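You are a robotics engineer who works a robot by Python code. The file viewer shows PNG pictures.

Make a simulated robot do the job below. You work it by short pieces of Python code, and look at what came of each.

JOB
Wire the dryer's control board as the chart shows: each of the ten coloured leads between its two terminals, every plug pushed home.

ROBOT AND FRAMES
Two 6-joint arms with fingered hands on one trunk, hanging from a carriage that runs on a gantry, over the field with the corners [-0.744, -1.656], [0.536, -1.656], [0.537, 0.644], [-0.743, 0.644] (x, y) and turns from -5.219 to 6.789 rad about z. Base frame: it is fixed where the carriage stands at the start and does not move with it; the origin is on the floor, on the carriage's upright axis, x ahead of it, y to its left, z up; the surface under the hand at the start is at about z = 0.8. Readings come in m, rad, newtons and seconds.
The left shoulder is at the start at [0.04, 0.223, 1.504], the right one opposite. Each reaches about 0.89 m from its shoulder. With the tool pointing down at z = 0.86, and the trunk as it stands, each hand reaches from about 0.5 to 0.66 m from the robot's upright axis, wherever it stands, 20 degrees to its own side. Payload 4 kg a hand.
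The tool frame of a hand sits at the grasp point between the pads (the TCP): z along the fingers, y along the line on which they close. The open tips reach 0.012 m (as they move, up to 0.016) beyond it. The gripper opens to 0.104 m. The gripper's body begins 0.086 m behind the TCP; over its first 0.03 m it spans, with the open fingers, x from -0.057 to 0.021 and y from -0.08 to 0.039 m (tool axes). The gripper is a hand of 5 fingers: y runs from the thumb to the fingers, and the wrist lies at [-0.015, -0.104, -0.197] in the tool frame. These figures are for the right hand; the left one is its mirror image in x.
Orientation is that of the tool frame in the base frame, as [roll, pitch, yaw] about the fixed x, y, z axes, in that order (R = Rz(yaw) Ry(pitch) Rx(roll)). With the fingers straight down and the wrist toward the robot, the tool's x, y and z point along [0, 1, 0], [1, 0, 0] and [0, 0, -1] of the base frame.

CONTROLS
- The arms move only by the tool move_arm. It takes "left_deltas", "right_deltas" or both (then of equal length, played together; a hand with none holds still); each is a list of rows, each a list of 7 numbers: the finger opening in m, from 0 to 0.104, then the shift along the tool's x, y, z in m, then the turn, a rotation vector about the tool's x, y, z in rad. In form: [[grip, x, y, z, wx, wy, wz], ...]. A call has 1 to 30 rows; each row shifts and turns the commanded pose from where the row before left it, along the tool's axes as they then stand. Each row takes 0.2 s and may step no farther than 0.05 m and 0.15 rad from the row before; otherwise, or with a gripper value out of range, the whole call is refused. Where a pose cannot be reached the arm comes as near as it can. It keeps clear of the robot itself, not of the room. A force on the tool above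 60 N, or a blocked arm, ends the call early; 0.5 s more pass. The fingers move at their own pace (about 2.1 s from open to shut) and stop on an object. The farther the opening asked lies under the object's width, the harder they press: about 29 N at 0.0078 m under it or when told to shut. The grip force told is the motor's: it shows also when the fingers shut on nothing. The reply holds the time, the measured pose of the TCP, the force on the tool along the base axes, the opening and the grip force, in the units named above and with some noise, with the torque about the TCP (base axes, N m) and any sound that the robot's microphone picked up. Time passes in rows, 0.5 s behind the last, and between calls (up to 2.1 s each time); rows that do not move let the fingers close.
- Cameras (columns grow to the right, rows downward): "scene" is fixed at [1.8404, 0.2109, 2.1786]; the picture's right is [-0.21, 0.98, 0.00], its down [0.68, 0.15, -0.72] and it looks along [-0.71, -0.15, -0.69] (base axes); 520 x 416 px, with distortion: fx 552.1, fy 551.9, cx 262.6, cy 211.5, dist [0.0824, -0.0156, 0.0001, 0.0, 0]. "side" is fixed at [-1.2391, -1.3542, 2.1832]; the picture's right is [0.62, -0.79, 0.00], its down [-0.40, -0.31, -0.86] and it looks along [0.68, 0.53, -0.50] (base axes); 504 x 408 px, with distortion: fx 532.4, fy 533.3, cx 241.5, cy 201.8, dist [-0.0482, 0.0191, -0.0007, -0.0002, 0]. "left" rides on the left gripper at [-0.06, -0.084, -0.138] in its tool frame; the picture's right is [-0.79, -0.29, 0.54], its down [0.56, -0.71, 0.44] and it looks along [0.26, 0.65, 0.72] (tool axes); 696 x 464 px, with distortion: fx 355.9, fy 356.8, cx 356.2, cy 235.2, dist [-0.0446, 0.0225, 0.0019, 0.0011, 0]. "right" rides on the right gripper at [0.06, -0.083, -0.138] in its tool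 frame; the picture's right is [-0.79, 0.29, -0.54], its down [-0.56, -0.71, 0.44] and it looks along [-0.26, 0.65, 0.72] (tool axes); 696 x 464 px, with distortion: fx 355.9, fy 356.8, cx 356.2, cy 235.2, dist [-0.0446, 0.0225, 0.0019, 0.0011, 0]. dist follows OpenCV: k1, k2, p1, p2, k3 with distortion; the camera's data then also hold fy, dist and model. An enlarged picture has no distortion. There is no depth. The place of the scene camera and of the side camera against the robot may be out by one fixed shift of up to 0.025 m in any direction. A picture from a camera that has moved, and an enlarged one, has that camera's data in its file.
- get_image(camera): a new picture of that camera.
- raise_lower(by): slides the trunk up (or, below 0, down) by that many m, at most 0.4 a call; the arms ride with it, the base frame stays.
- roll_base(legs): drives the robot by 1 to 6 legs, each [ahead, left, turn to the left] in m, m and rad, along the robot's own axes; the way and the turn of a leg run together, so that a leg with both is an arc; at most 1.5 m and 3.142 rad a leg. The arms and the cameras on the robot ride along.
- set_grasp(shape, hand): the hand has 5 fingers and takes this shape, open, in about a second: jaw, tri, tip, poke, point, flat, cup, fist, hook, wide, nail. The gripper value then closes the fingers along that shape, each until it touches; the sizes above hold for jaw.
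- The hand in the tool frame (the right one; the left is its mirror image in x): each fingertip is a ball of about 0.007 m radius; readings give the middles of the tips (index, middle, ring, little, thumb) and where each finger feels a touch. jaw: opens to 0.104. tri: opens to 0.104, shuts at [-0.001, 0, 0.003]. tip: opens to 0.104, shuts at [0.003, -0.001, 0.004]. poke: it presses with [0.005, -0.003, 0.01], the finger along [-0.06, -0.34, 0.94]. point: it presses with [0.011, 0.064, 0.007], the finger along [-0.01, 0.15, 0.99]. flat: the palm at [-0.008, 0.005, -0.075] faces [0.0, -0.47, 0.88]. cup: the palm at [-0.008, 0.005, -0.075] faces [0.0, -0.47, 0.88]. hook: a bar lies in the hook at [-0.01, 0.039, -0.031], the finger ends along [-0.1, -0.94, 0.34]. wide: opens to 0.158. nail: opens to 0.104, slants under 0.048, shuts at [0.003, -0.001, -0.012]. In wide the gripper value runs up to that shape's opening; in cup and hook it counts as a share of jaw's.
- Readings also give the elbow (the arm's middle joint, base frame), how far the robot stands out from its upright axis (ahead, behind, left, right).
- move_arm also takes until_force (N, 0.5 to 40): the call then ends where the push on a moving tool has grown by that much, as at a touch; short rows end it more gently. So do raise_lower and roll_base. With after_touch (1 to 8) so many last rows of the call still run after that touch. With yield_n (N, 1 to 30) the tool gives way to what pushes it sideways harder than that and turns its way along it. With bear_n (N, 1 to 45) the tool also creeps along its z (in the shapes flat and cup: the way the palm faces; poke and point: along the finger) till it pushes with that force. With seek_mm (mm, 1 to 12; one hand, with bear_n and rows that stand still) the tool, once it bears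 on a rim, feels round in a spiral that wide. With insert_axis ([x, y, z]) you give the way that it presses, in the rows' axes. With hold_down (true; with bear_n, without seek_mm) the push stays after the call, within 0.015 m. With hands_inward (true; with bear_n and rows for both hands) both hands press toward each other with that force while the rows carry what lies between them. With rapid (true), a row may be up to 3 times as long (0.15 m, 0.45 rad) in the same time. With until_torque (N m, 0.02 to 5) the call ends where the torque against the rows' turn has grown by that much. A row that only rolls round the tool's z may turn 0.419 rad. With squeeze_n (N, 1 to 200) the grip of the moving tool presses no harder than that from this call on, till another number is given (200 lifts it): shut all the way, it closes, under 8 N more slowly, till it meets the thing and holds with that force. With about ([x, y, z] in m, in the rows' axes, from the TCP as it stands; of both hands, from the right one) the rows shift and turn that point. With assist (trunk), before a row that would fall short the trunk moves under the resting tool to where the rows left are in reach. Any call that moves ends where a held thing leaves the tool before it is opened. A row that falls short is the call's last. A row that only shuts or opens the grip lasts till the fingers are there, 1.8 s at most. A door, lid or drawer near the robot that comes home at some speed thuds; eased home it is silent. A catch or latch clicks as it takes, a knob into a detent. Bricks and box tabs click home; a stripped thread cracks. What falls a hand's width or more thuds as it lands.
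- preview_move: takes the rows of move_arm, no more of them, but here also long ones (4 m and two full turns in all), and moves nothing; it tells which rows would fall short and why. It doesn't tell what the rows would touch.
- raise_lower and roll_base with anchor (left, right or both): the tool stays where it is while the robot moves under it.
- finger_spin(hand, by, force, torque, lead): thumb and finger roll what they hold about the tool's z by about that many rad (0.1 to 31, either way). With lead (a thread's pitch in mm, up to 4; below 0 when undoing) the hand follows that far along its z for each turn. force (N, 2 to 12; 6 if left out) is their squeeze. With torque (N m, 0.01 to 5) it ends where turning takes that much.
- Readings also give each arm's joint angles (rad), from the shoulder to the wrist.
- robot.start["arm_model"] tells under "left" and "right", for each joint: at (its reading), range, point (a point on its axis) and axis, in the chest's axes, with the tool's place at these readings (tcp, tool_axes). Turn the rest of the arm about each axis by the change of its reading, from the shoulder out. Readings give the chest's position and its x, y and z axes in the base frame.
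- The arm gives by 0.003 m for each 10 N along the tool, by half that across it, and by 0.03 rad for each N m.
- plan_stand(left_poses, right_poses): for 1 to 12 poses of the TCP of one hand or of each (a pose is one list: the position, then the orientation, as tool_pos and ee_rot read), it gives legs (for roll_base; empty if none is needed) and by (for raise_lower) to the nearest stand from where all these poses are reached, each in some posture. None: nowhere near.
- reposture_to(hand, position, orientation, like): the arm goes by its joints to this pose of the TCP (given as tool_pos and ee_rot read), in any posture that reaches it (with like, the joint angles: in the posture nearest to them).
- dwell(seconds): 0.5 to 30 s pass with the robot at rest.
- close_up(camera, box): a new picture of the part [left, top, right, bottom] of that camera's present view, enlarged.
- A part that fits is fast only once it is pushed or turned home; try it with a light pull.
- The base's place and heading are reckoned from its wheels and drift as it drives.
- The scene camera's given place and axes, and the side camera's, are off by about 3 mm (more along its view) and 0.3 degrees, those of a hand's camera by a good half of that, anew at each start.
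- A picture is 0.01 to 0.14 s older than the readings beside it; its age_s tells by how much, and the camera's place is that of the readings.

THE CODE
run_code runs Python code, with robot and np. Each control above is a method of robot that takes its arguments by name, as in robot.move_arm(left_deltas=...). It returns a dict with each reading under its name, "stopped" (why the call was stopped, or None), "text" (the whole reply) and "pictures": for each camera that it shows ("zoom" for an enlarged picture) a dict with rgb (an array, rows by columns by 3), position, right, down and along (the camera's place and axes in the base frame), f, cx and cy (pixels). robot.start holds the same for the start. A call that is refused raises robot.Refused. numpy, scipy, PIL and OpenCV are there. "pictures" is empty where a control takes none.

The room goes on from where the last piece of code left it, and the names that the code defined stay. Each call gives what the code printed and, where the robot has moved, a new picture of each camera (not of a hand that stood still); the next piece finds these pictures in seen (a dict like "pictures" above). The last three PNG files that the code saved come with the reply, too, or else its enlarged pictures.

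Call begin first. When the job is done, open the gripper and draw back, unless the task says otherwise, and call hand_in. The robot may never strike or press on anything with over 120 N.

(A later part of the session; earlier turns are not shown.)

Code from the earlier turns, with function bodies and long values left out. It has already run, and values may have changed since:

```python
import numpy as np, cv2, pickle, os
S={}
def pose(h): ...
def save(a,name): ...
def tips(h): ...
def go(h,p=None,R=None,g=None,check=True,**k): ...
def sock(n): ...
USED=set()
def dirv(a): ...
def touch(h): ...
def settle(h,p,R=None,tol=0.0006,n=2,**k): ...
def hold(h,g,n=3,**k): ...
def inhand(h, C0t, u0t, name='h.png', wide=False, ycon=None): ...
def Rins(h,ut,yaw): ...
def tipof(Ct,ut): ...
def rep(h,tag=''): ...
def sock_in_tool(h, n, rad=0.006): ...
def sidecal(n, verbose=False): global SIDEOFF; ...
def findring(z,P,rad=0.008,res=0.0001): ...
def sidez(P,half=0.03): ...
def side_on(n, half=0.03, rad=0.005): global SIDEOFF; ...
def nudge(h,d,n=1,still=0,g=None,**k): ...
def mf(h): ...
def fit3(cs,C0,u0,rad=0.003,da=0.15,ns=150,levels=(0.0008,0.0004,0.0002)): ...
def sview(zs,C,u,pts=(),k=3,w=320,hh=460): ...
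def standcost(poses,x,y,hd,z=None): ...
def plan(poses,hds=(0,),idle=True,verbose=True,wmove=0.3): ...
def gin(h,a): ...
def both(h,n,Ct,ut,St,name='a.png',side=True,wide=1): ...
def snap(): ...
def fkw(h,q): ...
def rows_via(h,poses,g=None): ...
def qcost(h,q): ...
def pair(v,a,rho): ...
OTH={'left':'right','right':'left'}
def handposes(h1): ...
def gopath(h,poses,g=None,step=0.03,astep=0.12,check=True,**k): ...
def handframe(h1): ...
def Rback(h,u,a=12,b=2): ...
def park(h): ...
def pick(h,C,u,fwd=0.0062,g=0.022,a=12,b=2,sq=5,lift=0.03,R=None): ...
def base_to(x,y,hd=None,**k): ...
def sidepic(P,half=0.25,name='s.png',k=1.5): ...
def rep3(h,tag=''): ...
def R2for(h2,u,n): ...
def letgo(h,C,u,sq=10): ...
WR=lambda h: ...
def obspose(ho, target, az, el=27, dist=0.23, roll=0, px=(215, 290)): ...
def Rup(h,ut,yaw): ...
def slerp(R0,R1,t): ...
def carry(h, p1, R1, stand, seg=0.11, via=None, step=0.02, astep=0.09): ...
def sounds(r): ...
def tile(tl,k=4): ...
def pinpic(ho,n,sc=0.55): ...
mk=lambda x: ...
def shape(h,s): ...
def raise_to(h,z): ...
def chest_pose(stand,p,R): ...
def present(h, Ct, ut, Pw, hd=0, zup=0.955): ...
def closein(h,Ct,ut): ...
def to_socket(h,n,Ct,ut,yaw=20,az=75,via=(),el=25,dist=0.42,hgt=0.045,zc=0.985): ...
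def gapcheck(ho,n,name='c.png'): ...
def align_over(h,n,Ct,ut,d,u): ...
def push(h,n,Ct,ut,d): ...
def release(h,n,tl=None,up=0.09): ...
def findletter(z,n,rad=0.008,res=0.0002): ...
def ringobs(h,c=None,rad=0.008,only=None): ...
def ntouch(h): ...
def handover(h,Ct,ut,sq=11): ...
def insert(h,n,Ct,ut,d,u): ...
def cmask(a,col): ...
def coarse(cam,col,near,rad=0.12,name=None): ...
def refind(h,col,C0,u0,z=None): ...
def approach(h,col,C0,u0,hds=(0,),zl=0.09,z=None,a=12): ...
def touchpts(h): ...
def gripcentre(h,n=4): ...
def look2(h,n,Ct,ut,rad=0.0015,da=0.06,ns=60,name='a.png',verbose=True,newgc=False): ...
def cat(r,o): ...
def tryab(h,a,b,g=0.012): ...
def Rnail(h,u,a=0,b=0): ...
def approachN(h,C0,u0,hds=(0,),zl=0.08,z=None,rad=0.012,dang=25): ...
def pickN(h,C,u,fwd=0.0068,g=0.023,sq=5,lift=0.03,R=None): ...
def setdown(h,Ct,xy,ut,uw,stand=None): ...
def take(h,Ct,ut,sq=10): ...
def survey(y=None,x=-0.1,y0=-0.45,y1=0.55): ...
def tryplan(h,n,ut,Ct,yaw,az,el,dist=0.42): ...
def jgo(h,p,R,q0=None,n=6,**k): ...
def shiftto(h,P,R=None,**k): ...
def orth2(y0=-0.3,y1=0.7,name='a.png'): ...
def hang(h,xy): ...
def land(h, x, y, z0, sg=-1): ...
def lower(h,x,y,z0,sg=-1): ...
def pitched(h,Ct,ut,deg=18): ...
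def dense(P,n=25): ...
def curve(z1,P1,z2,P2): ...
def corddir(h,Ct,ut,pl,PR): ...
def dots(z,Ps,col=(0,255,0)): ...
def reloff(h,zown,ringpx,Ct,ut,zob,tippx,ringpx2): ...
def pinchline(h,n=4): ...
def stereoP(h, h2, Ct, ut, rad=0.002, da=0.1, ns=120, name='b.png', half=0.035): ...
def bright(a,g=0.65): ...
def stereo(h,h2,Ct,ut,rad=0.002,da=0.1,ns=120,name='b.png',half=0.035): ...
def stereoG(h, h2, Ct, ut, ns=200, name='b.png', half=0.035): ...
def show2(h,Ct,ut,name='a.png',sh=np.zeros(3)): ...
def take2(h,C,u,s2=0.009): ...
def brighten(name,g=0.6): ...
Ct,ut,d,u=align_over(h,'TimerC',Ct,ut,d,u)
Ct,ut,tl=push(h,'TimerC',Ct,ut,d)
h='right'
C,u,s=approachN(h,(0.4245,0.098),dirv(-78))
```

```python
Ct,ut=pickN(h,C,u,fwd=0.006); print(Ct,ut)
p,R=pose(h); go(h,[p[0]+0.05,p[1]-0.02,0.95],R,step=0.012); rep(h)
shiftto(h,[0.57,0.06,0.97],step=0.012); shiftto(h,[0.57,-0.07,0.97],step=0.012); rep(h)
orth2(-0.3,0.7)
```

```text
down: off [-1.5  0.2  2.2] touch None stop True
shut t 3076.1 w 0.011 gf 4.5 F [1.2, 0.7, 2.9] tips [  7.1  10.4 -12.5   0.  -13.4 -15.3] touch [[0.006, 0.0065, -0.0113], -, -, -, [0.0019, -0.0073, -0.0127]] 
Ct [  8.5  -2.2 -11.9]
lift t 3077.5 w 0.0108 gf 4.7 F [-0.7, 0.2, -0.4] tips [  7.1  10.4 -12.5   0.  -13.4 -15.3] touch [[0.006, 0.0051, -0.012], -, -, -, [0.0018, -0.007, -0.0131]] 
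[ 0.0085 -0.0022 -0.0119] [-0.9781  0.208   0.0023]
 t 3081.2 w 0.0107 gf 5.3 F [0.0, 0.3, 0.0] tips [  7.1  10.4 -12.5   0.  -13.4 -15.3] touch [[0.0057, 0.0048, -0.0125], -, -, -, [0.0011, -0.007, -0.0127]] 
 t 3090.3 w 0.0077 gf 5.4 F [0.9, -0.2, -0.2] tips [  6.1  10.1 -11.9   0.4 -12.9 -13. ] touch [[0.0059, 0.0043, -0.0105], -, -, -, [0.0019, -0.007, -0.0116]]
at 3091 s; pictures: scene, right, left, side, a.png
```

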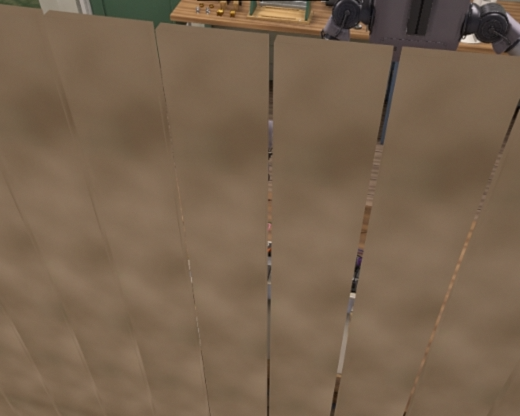

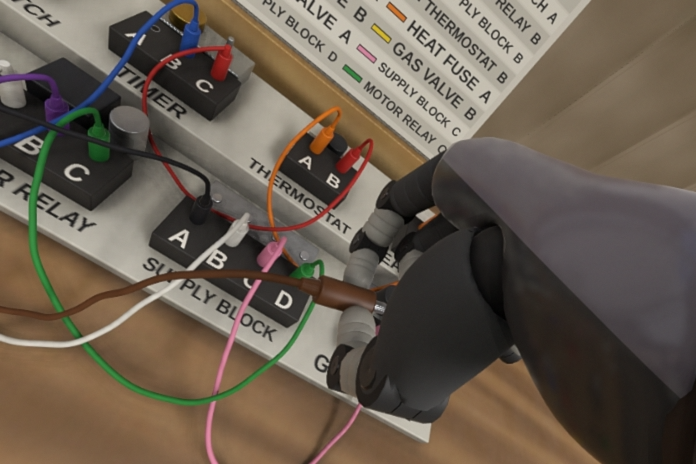

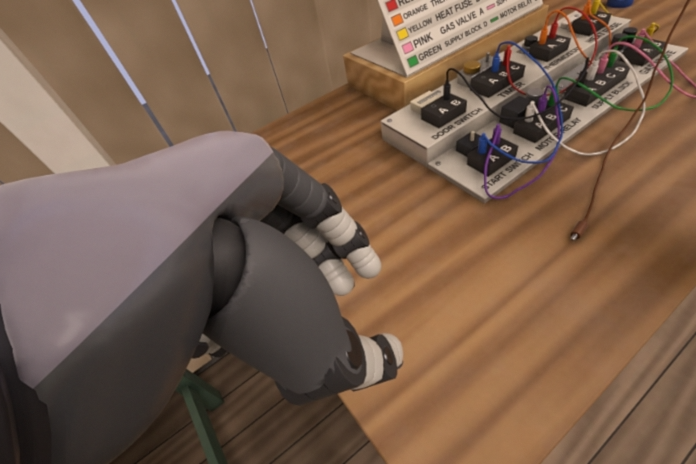

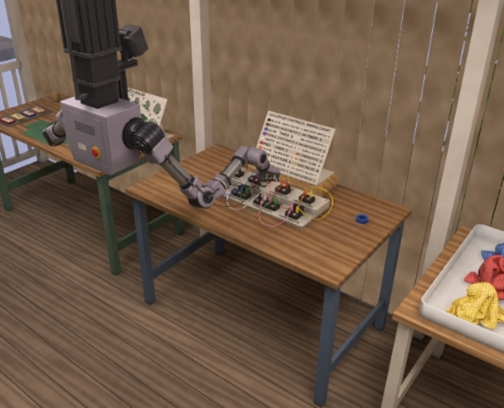

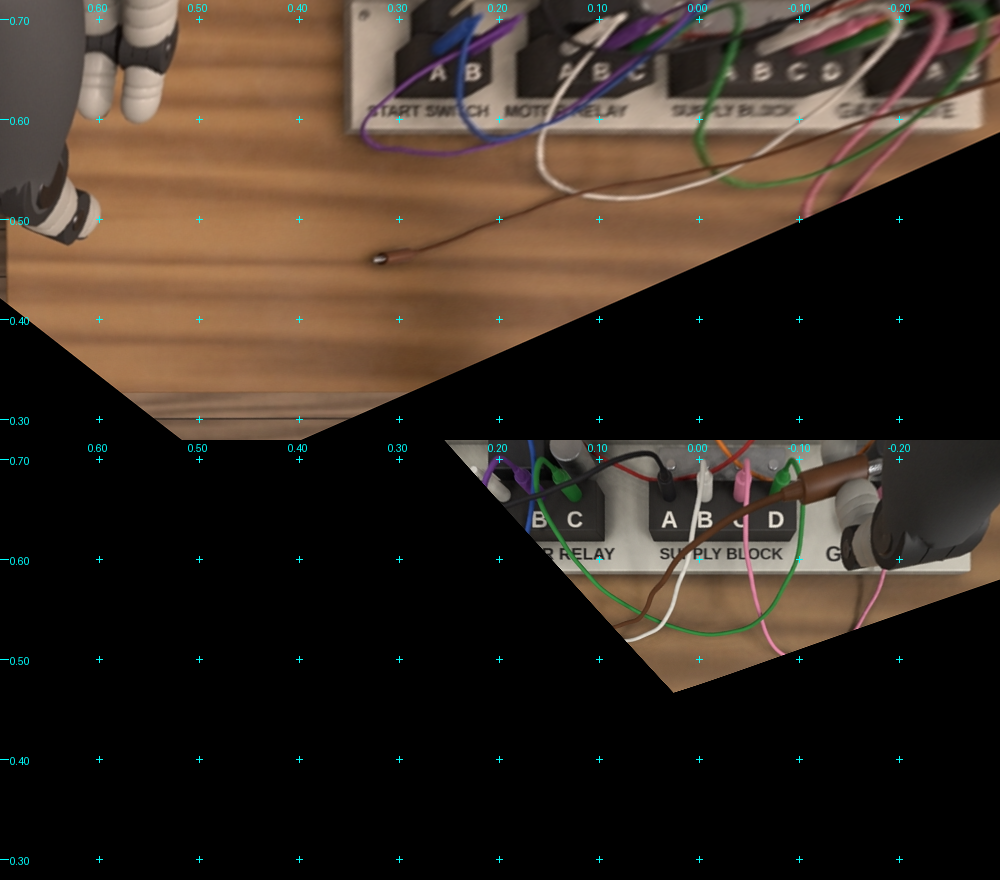

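```python
Ct,ut=present(h,Ct,ut,(0.53,-0.01))
```

```text
presented t 3105.2 w 0.0086 gf 4.9 F [-0.7, 0.2, -0.3] tips [  6.1  10.1 -11.9  -0.3 -13.2 -13.5] touch [[0.005, 0.0044, -0.0109], -, -, -, [0.0015, -0.007, -0.0121]] 
stereoP Ct [  9.1  -2.8 -11.2] ut [-0.964  0.247 -0.097] cam2 shift -0.8 score 0.32
at 3112 s; pictures: scene, right, left, side, a.png
```

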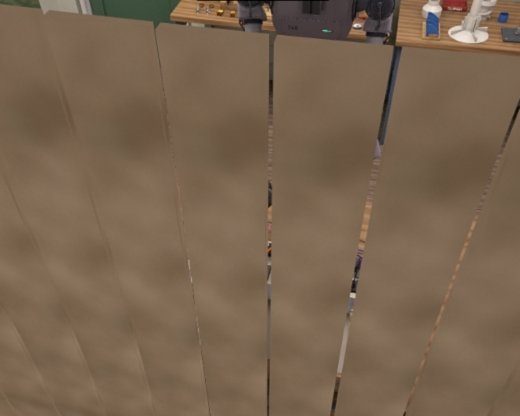

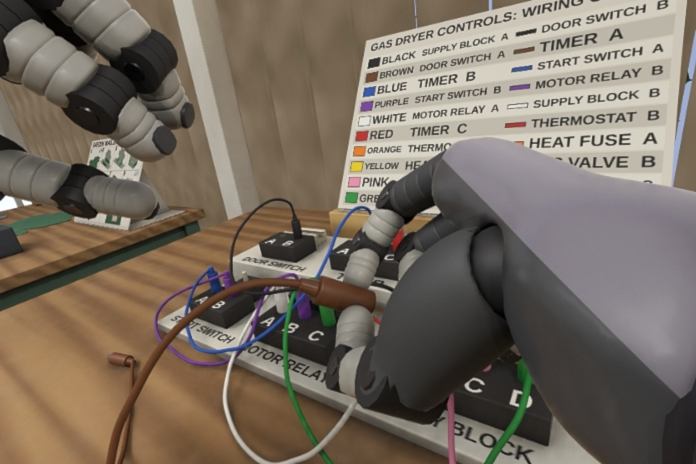

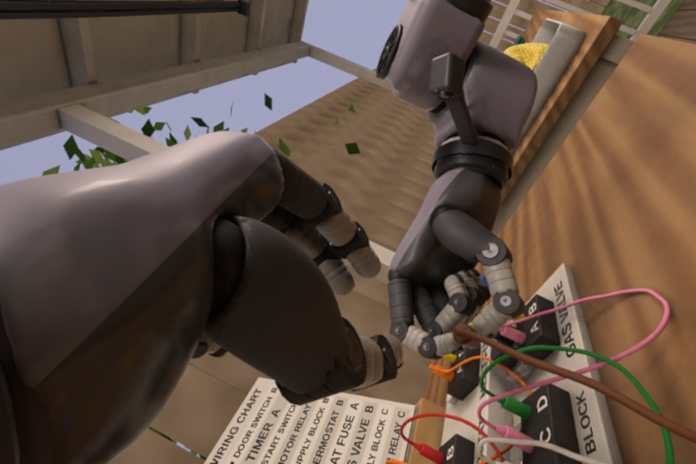

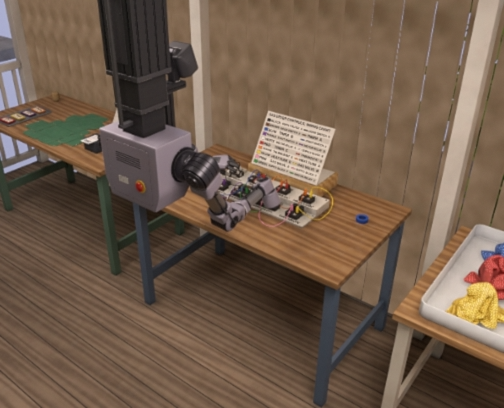

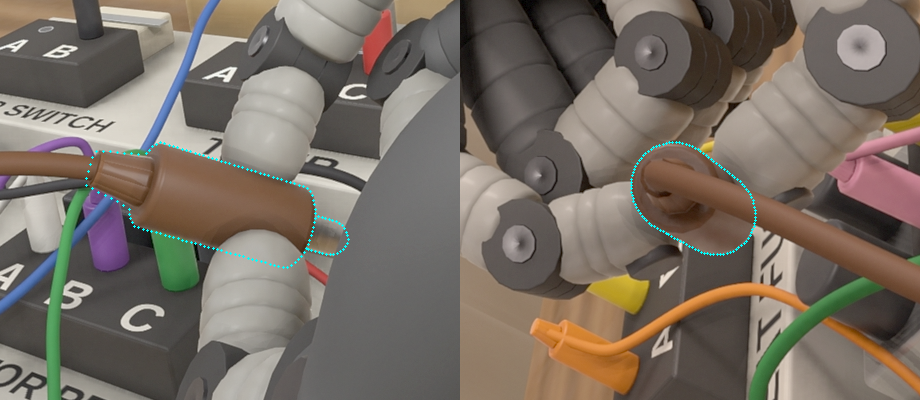

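```python
closein(h,Ct,ut)
Ct2,ut2,C2,u2=stereo(h,OTH[h],Ct,ut,rad=0.001,da=0.08,ns=100)
```

```text
stereoP Ct [  8.5  -2.5 -10.2] ut [-0.955  0.28  -0.102] cam2 shift 0.3 score 0.27
at 3120 s; pictures: scene, left, side, b.png
```

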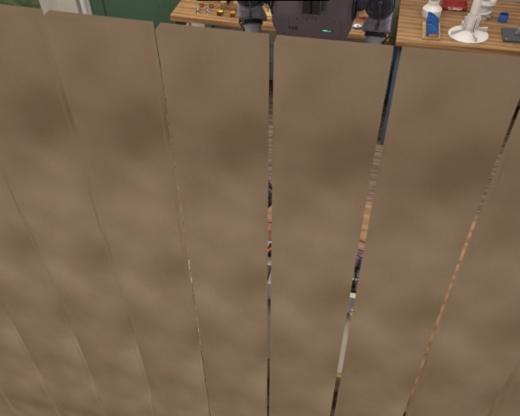

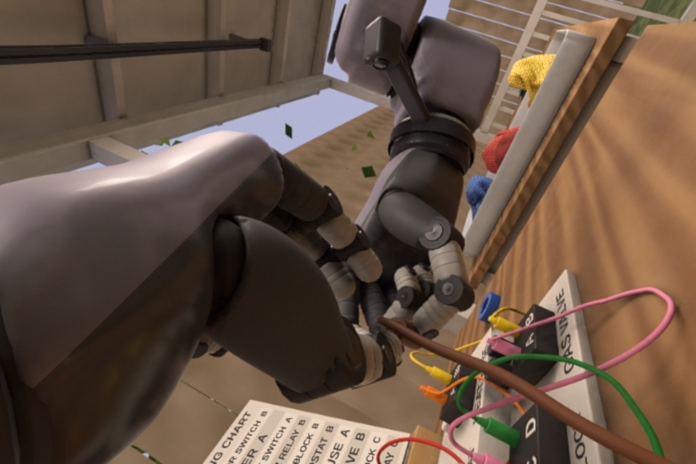

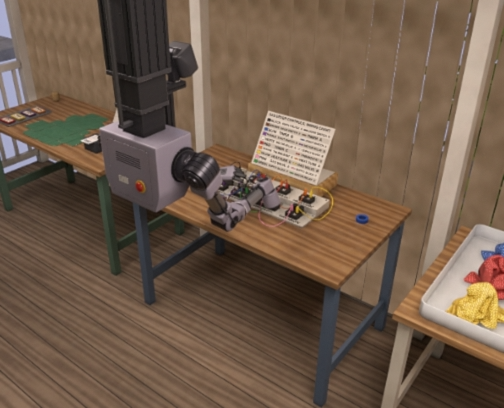

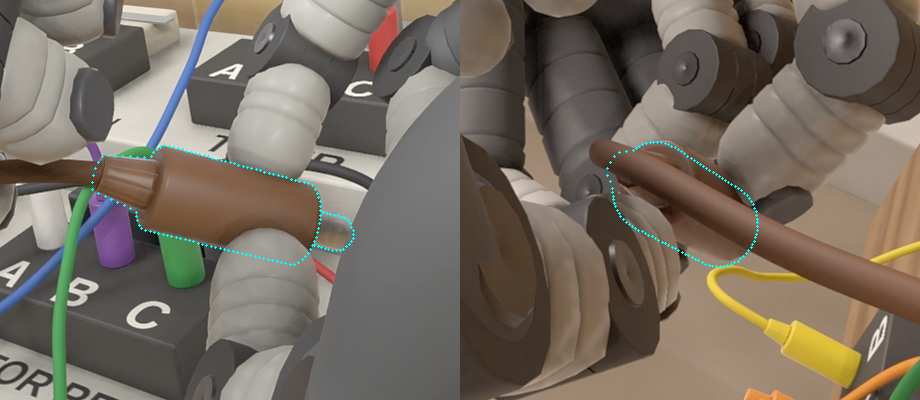

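```python
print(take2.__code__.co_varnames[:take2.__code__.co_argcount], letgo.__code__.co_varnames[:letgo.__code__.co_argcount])
r=take2(h,C2,u2); print(r); rep(h)
```

```text
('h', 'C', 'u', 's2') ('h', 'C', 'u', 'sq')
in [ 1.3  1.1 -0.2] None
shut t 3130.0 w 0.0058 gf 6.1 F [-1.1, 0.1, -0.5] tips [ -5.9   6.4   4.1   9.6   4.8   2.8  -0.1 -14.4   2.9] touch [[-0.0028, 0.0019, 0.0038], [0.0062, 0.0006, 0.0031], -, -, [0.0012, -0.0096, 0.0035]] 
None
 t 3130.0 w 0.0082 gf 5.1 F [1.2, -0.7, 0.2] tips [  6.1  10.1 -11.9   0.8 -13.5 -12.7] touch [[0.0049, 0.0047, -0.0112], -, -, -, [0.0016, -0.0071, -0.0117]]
at 3130 s; pictures: scene, left, side
```

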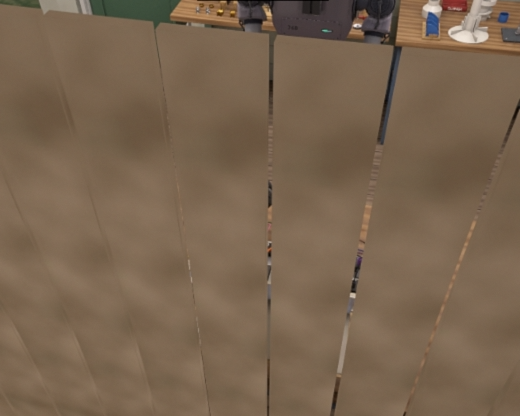

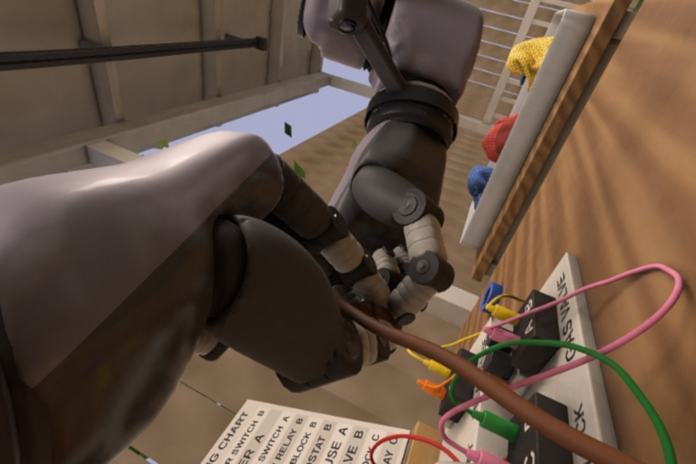

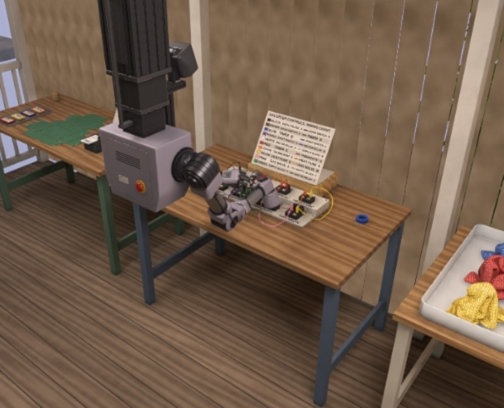

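```python
Ct,ut=letgo(h,C2,u2,sq=11); h='left'; print(Ct,ut)
for yaw,az in ((20,60),(40,60),(40,50),(0,60),(-10,60)):
    tryplan(h,'TimerA',ut,Ct,yaw,az,28)
```

```text
held t 3135.1 w 0.0051 gf 11.1 F [0.6, -0.3, 0.2] tips [ -5.8   4.7   4.8  10.6   4.3   3.   -0.4 -15.1   3. ] touch [[-0.0026, 0.0024, 0.0043], [0.0057, -0.0006, 0.0027], -, -, [0.0002, -0.0102, 0.0032]] 
stereoG G [ 0.4 -3.3  3.2] Ct [ 1.  -2.7 13.2] ut [ 0.016 -0.013  1.   ] cam2 shift 1.8 score 0.26
[ 0.001  -0.0027  0.0132] [ 0.0163 -0.0126  0.9998]
20 60 28 [ 0.04 -0.04  0.  ] cost 0.45 [array([ 0.84, -0.07,  0.85,  0.18, -1.07, -0.34]), array([ 0.49, -0.06,  1.32,  0.99, -1.01, -0.36])] [ 0.7  -0.08  0.98]
40 60 28 [ 0.08 -0.02  0.  ] cost 0.20 [array([ 0.76, -0.04,  1.03,  0.39, -1.29, -0.68]), array([ 0.36, -0.04,  1.52,  0.98, -1.06, -0.3 ])] [ 0.7  -0.08  0.98]
40 50 28 [0.06 0.01 0.  ] cost 0.74 [array([ 0.89, -0.1 ,  0.79,  0.35, -1.16, -0.69]), array([ 0.24, -0.07,  1.68,  0.82, -0.95, -0.16])] [ 0.66 -0.06  0.98]
0 60 28 [ 0.03 -0.05  0.  ] cost 0.99 [array([ 0.85, -0.11,  0.77, -0.11, -0.97,  0.1 ]), array([ 0.54, -0.09,  1.24,  0.98, -0.99, -0.38])] [ 0.7  -0.08  0.98]
-10 60 28 [ 0.03 -0.06  0.  ] cost 1.38 [array([ 0.84, -0.12,  0.77, -0.26, -0.98,  0.32]), array([ 0.53, -0.11,  1.25,  0.96, -0.98, -0.38])] [ 0.7  -0.08  0.98]
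at 3137 s; pictures: scene, right, side, b.png
```

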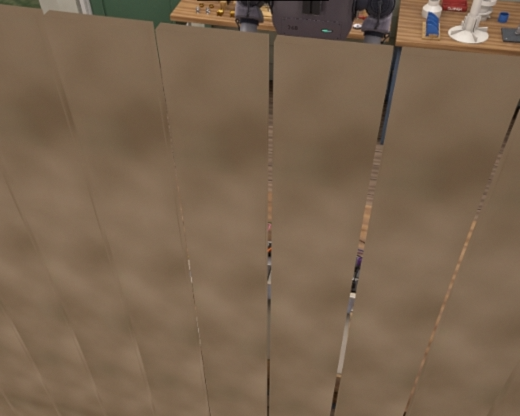

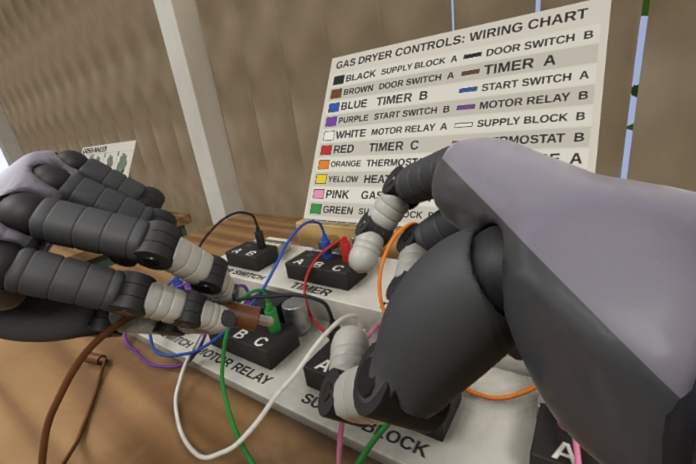

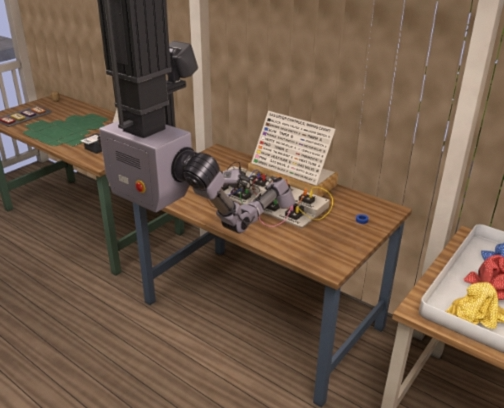

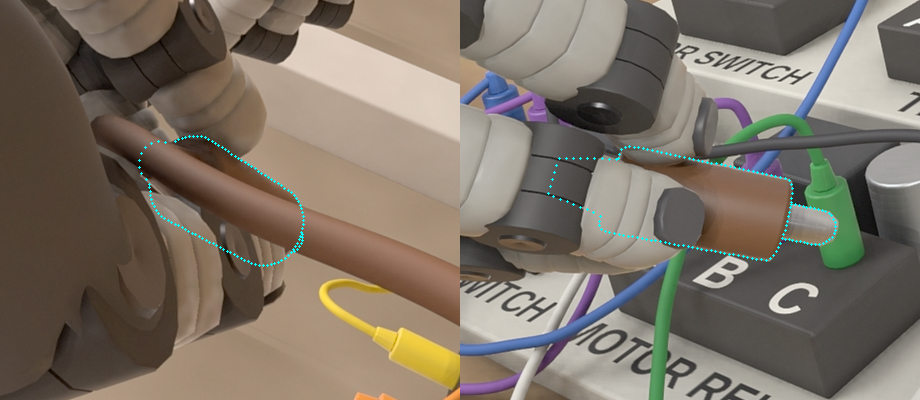

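```python
Ct,ut,d,u=to_socket(h,'TimerA',Ct,ut,yaw=25,az=60,el=28,via=[(0.60,0.03,1.02),(0.70,0.12,1.04)],zc=1.02)
```

```text
t 3159.3 w 0.0037 gf 11.1 F [-0.4, 0.0, -0.3] tips [ -5.8   4.7   4.8  10.3   4.1   2.7   0.7 -14.    2.7] touch [[-0.0034, 0.0017, 0.0041], [0.006, 0.0013, 0.0023], -, -, [0.0008, -0.0088, 0.0032]] 
locate 8 OFF mm/mrad [-0.2733  0.0439 -0.5782  1.1336] rms 0.1
grip centre [ 1.4 -2.7  3.2]
look 4 8 axis [-0.022  0.008] tip->socket [  1.4  -0.3 -47.3] Ct [ 1.1 -2.7 12.4] score 0.26 pen 0.002
at 3165 s; pictures: scene, right, left, side, a.png
```

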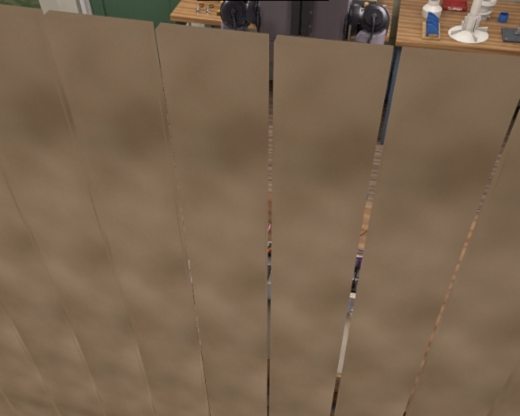

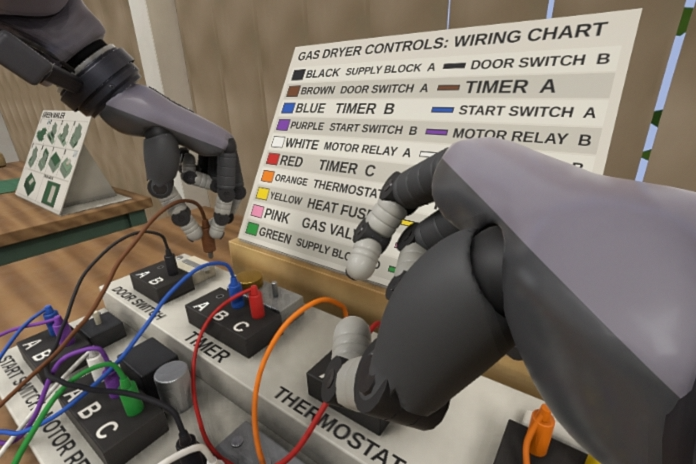

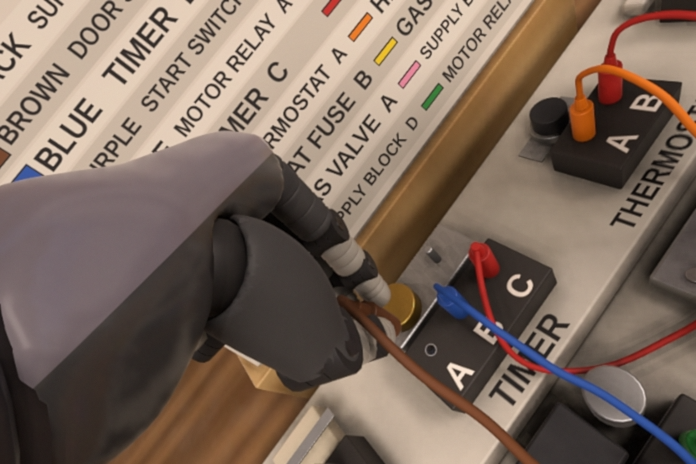

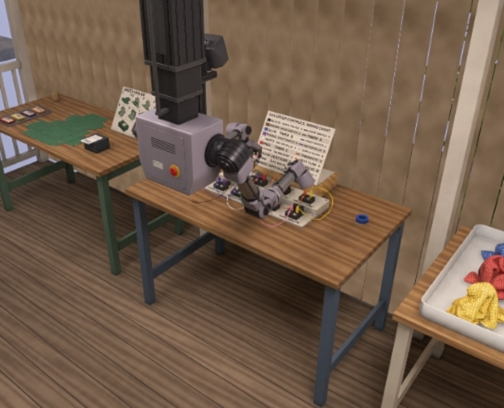

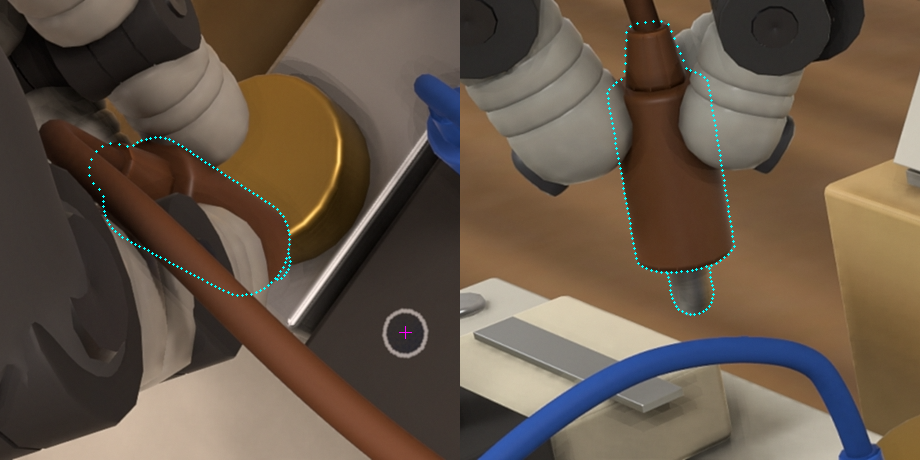

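```python
Ct,ut,d,u=align_over(h,'TimerA',Ct,ut,d,u)
```

```text
look 5 9 axis [-0.009 -0.017] tip->socket [  0.4   0.6 -20.9] Ct [ 1.2 -2.7 12.2] score 0.27 pen 0.001
look 5 8 axis [-0.012 -0.019] tip->socket [-0.6  0.5 -6.6] Ct [ 1.3 -2.6 12.3] score 0.30 pen 0.001
look 4 8 axis [-0.011 -0.018] tip->socket [ 0.4  0.7 -5.5] Ct [ 1.3 -2.6 12.4] score 0.29 pen 0.001
look 4 8 axis [-0.013 -0.021] tip->socket [-0.4 -0.6 -3.3] Ct [ 1.4 -2.6 12.7] score 0.29 pen 0.001
look 4 8 axis [-0.01  -0.021] tip->socket [-0.4 -0.5 -3.4] Ct [ 1.2 -2.8 12.3] score 0.29 pen 0.000
look 4 8 axis [-0.011 -0.021] tip->socket [-0.4 -0.5 -3.4] Ct [ 1.3 -2.7 12.4] score 0.28 pen 0.001
at 3174 s; pictures: scene, left, side, a.png
```

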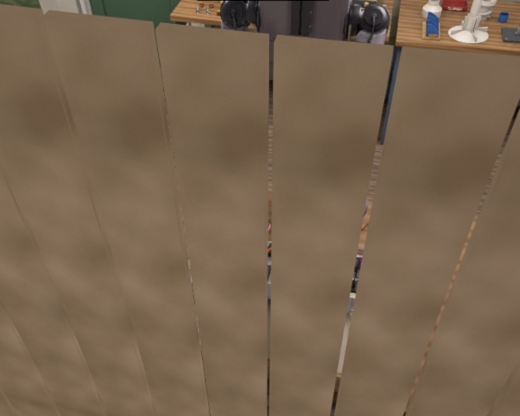

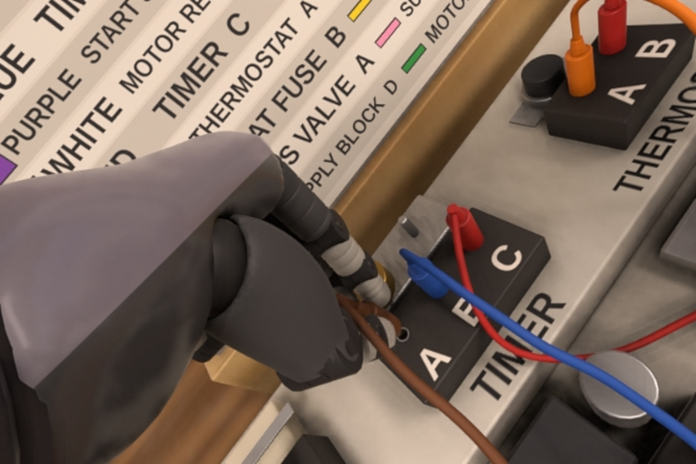

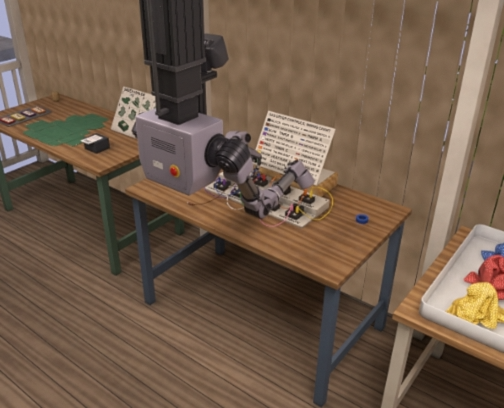

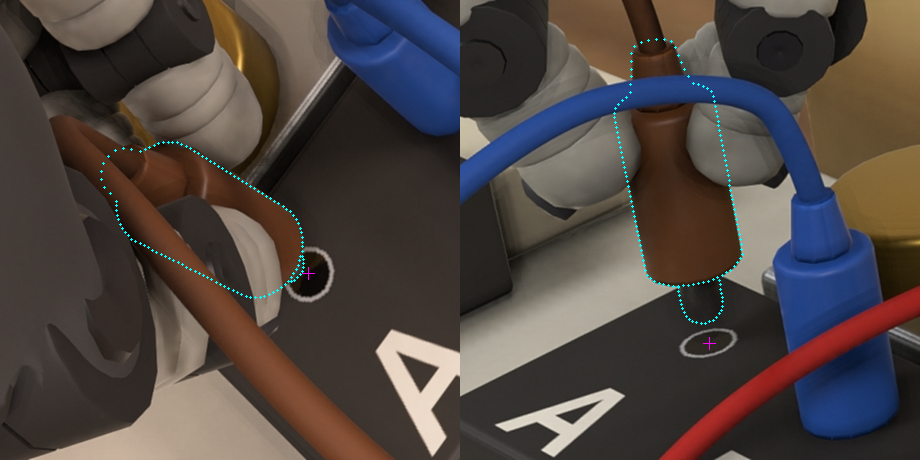

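```python
Ct,ut,tl=push(h,'TimerA',Ct,ut,d)
save(tile(tl),'b.png'); p,R=pose(h); print((p+tips(h)@R.T).round(4), sock('TimerA'))
```

```text
look 4 7 axis [-0.035 -0.009] tip->socket [0.6 0.3 2.2] Ct [ 1.1 -2.8 11.9] score 0.30 pen 0.002
   F [-0.05 -0.11  3.79]
look 4 7 axis [-0.049  0.   ] tip->socket [0.4 0.1 4.1] Ct [ 1.  -2.9 11.4] score 0.28 pen 0.002
   F [-0.43 -0.2   7.71]
Fz 1.0 2.5 3.8 4.5 5.2 5.9 7.7 7.1 9.9 10.3 11.2 12.2 9.0 SNAP F [0.08 0.18 9.02]
seated at [-0.6   0.21 11.64]
[[0.7707 0.1444 0.8876]
 [0.7769 0.1593 0.8894]
 [0.7744 0.1801 0.9569]
 [0.778  0.1963 0.9628]
 [0.7555 0.1577 0.8901]] [0.7665 0.1556 0.8688]
at 3192 s; pictures: scene, left, side, a.png, b.png
```

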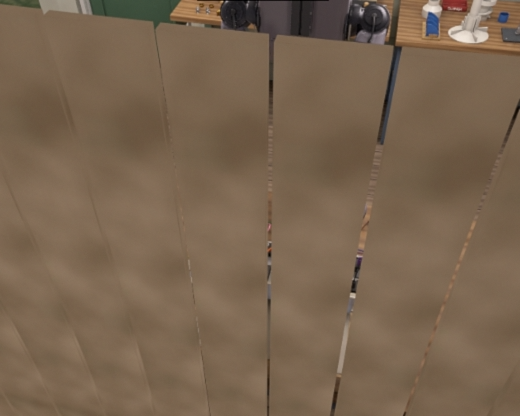

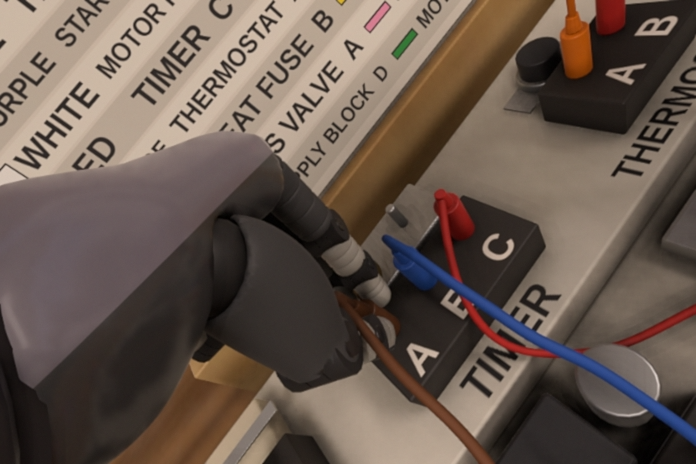

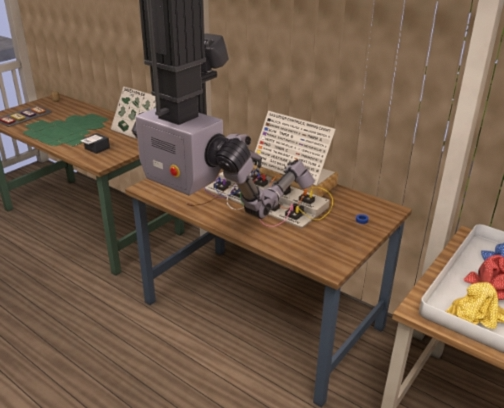

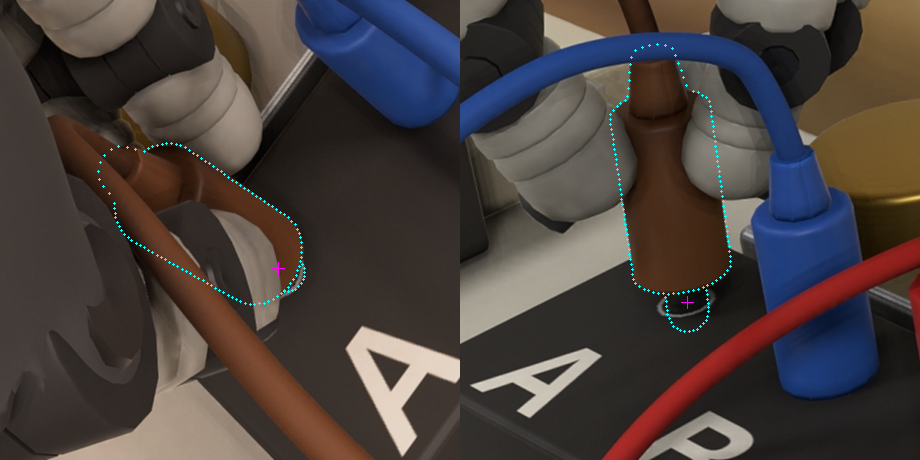

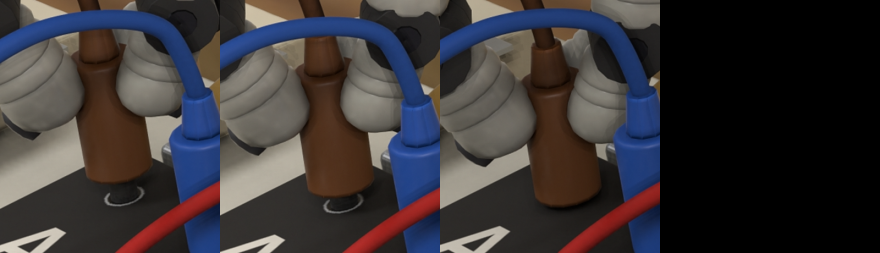

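```python
def release2(h,n,tl=None,up=0.09,g1=0.016):
    ho=OTH[h]; tl=list(tl or [])
    nudge(h,[0,0,min(0.007,max(0,mf(h)[2]-1)*0.0006)],n=3,still=3); print('eased',mf(h))
    hold(h,g1,4); USED.add(n); print('open',S[h+'_gripper_width'],touch(h),mf(h))
    r=nudge(h,[0,0,0.009],n=4,until_force=2.5)
    if r['stopped']: raise RuntimeError('caught on the way up')
    hold(h,0.024,3); print('open',S[h+'_gripper_width'],touch(h),mf(h))
    r=nudge(h,[0,0,0.021],n=6,until_force=3)
    if r['stopped']: raise RuntimeError('caught on the way up')
    r=nudge(h,[0,0,up-0.03],n=10,until_force=3)
    if r['stopped']: raise RuntimeError('caught on the way up')
    a=gapcheck(ho,n,None); tl.append(cv2.resize(a,None,fx=0.55,fy=0.55,interpolation=cv2.INTER_AREA)); save(tile(tl),'b.png')
release2(h,'TimerA',tl)
```

```text
eased [3.77 1.1  0.98]
open 0.0155 None [1.05 0.65 0.38]
open 0.0223 None [-0.06 -0.16 -0.15]
gap -0.7 mm, lean -0.1 deg, score 0.38, rings 7
at 3201 s; pictures: scene, left, side, b.png
```

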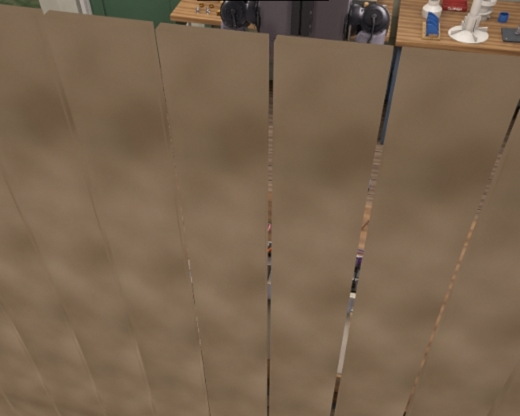

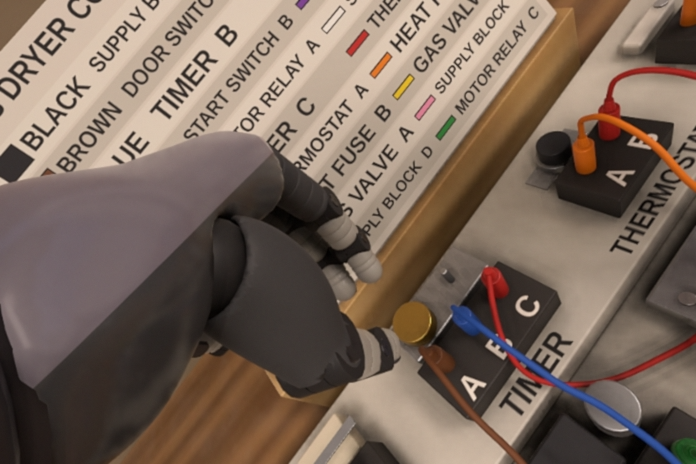

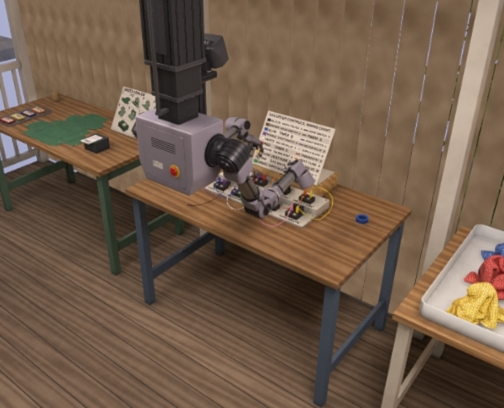

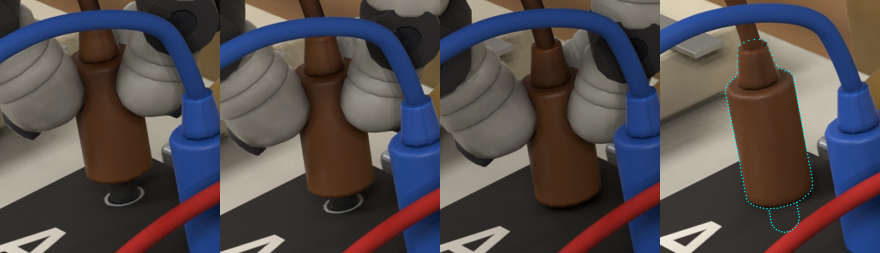

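```python
survey(0.3,-0.1,y0=-0.3,y1=0.7)
```

```text
at 3213 s; pictures: scene, right, left, side, a.png
```

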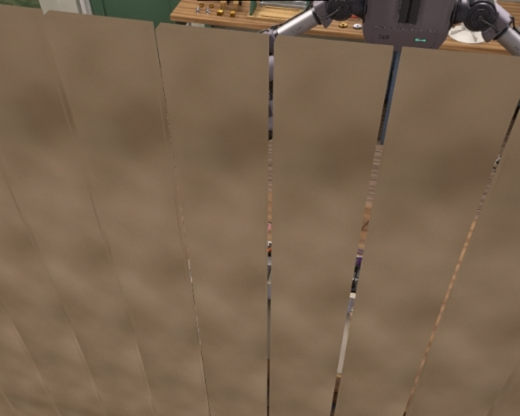

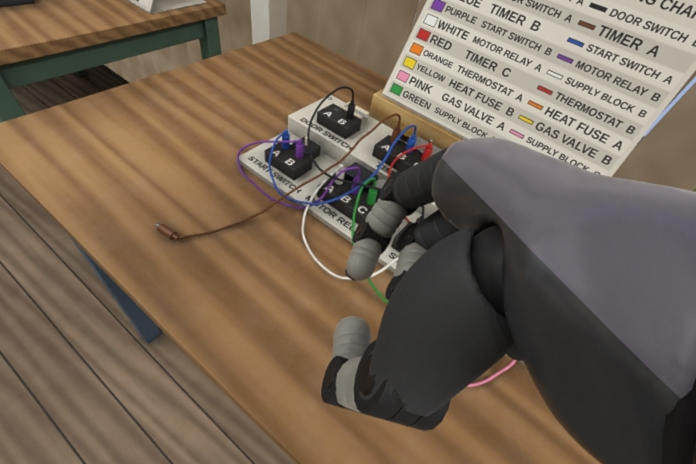

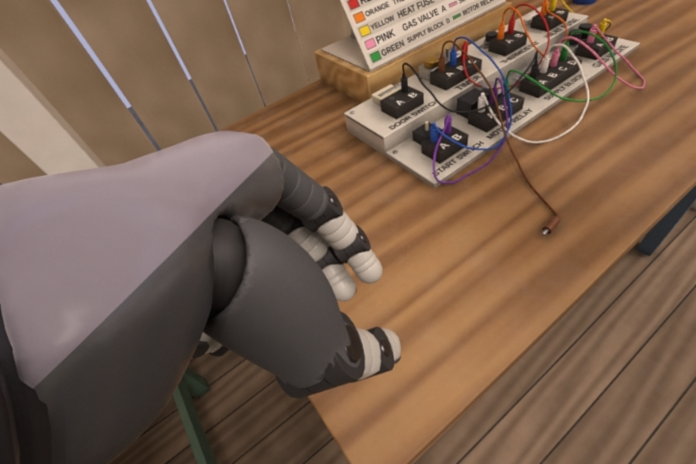

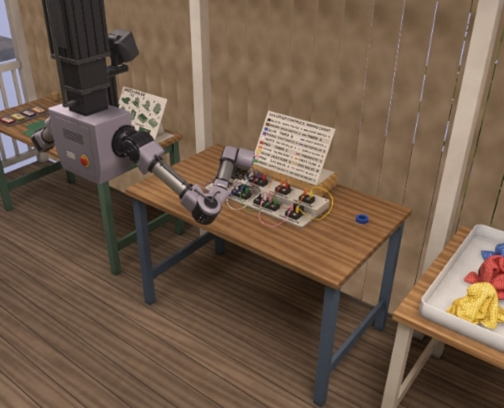

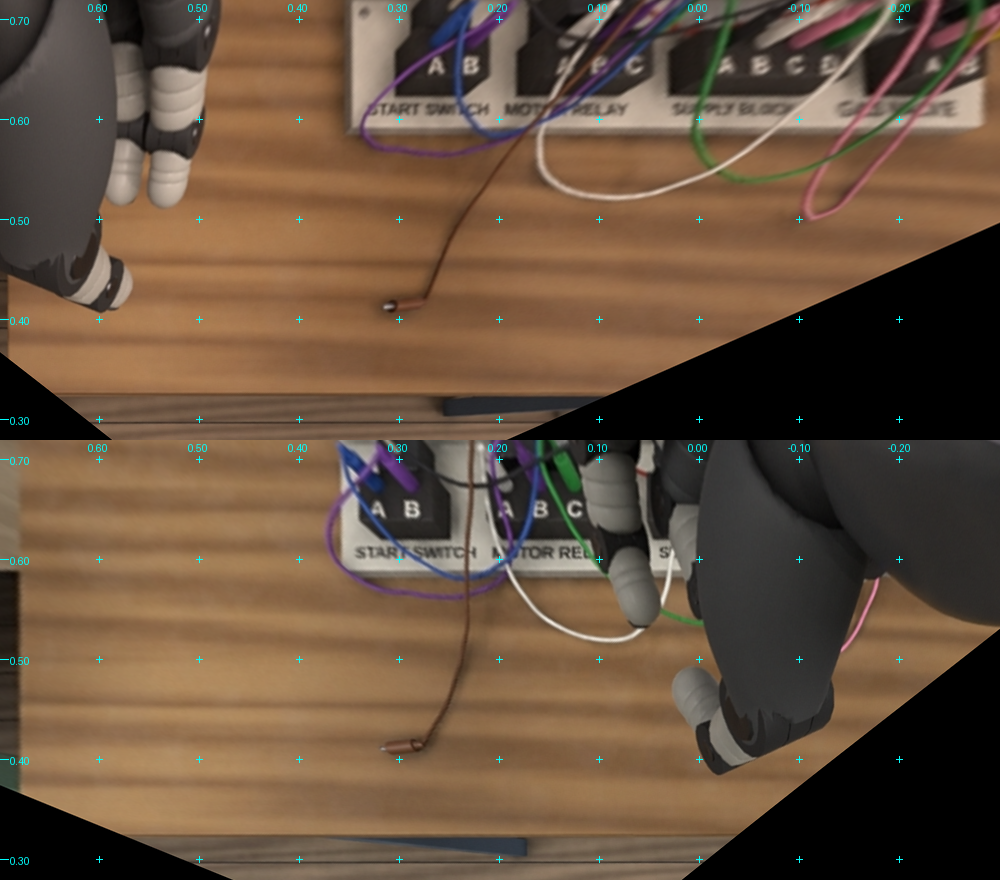

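```python
h='left'
C,u,s=approachN(h,(0.414,0.296),dirv(97)); print(C,u,s)
```

```text
stand [-0.12 -0.12  0.  ]
plug [0.4146 0.2976 0.806 ] ang 96.9 score 0.29
[0.4146 0.2976 0.806 ] [-0.1195  0.9928  0.    ] 0.28890636563301086
at 3230 s; pictures: scene, right, left, side, f.png
```

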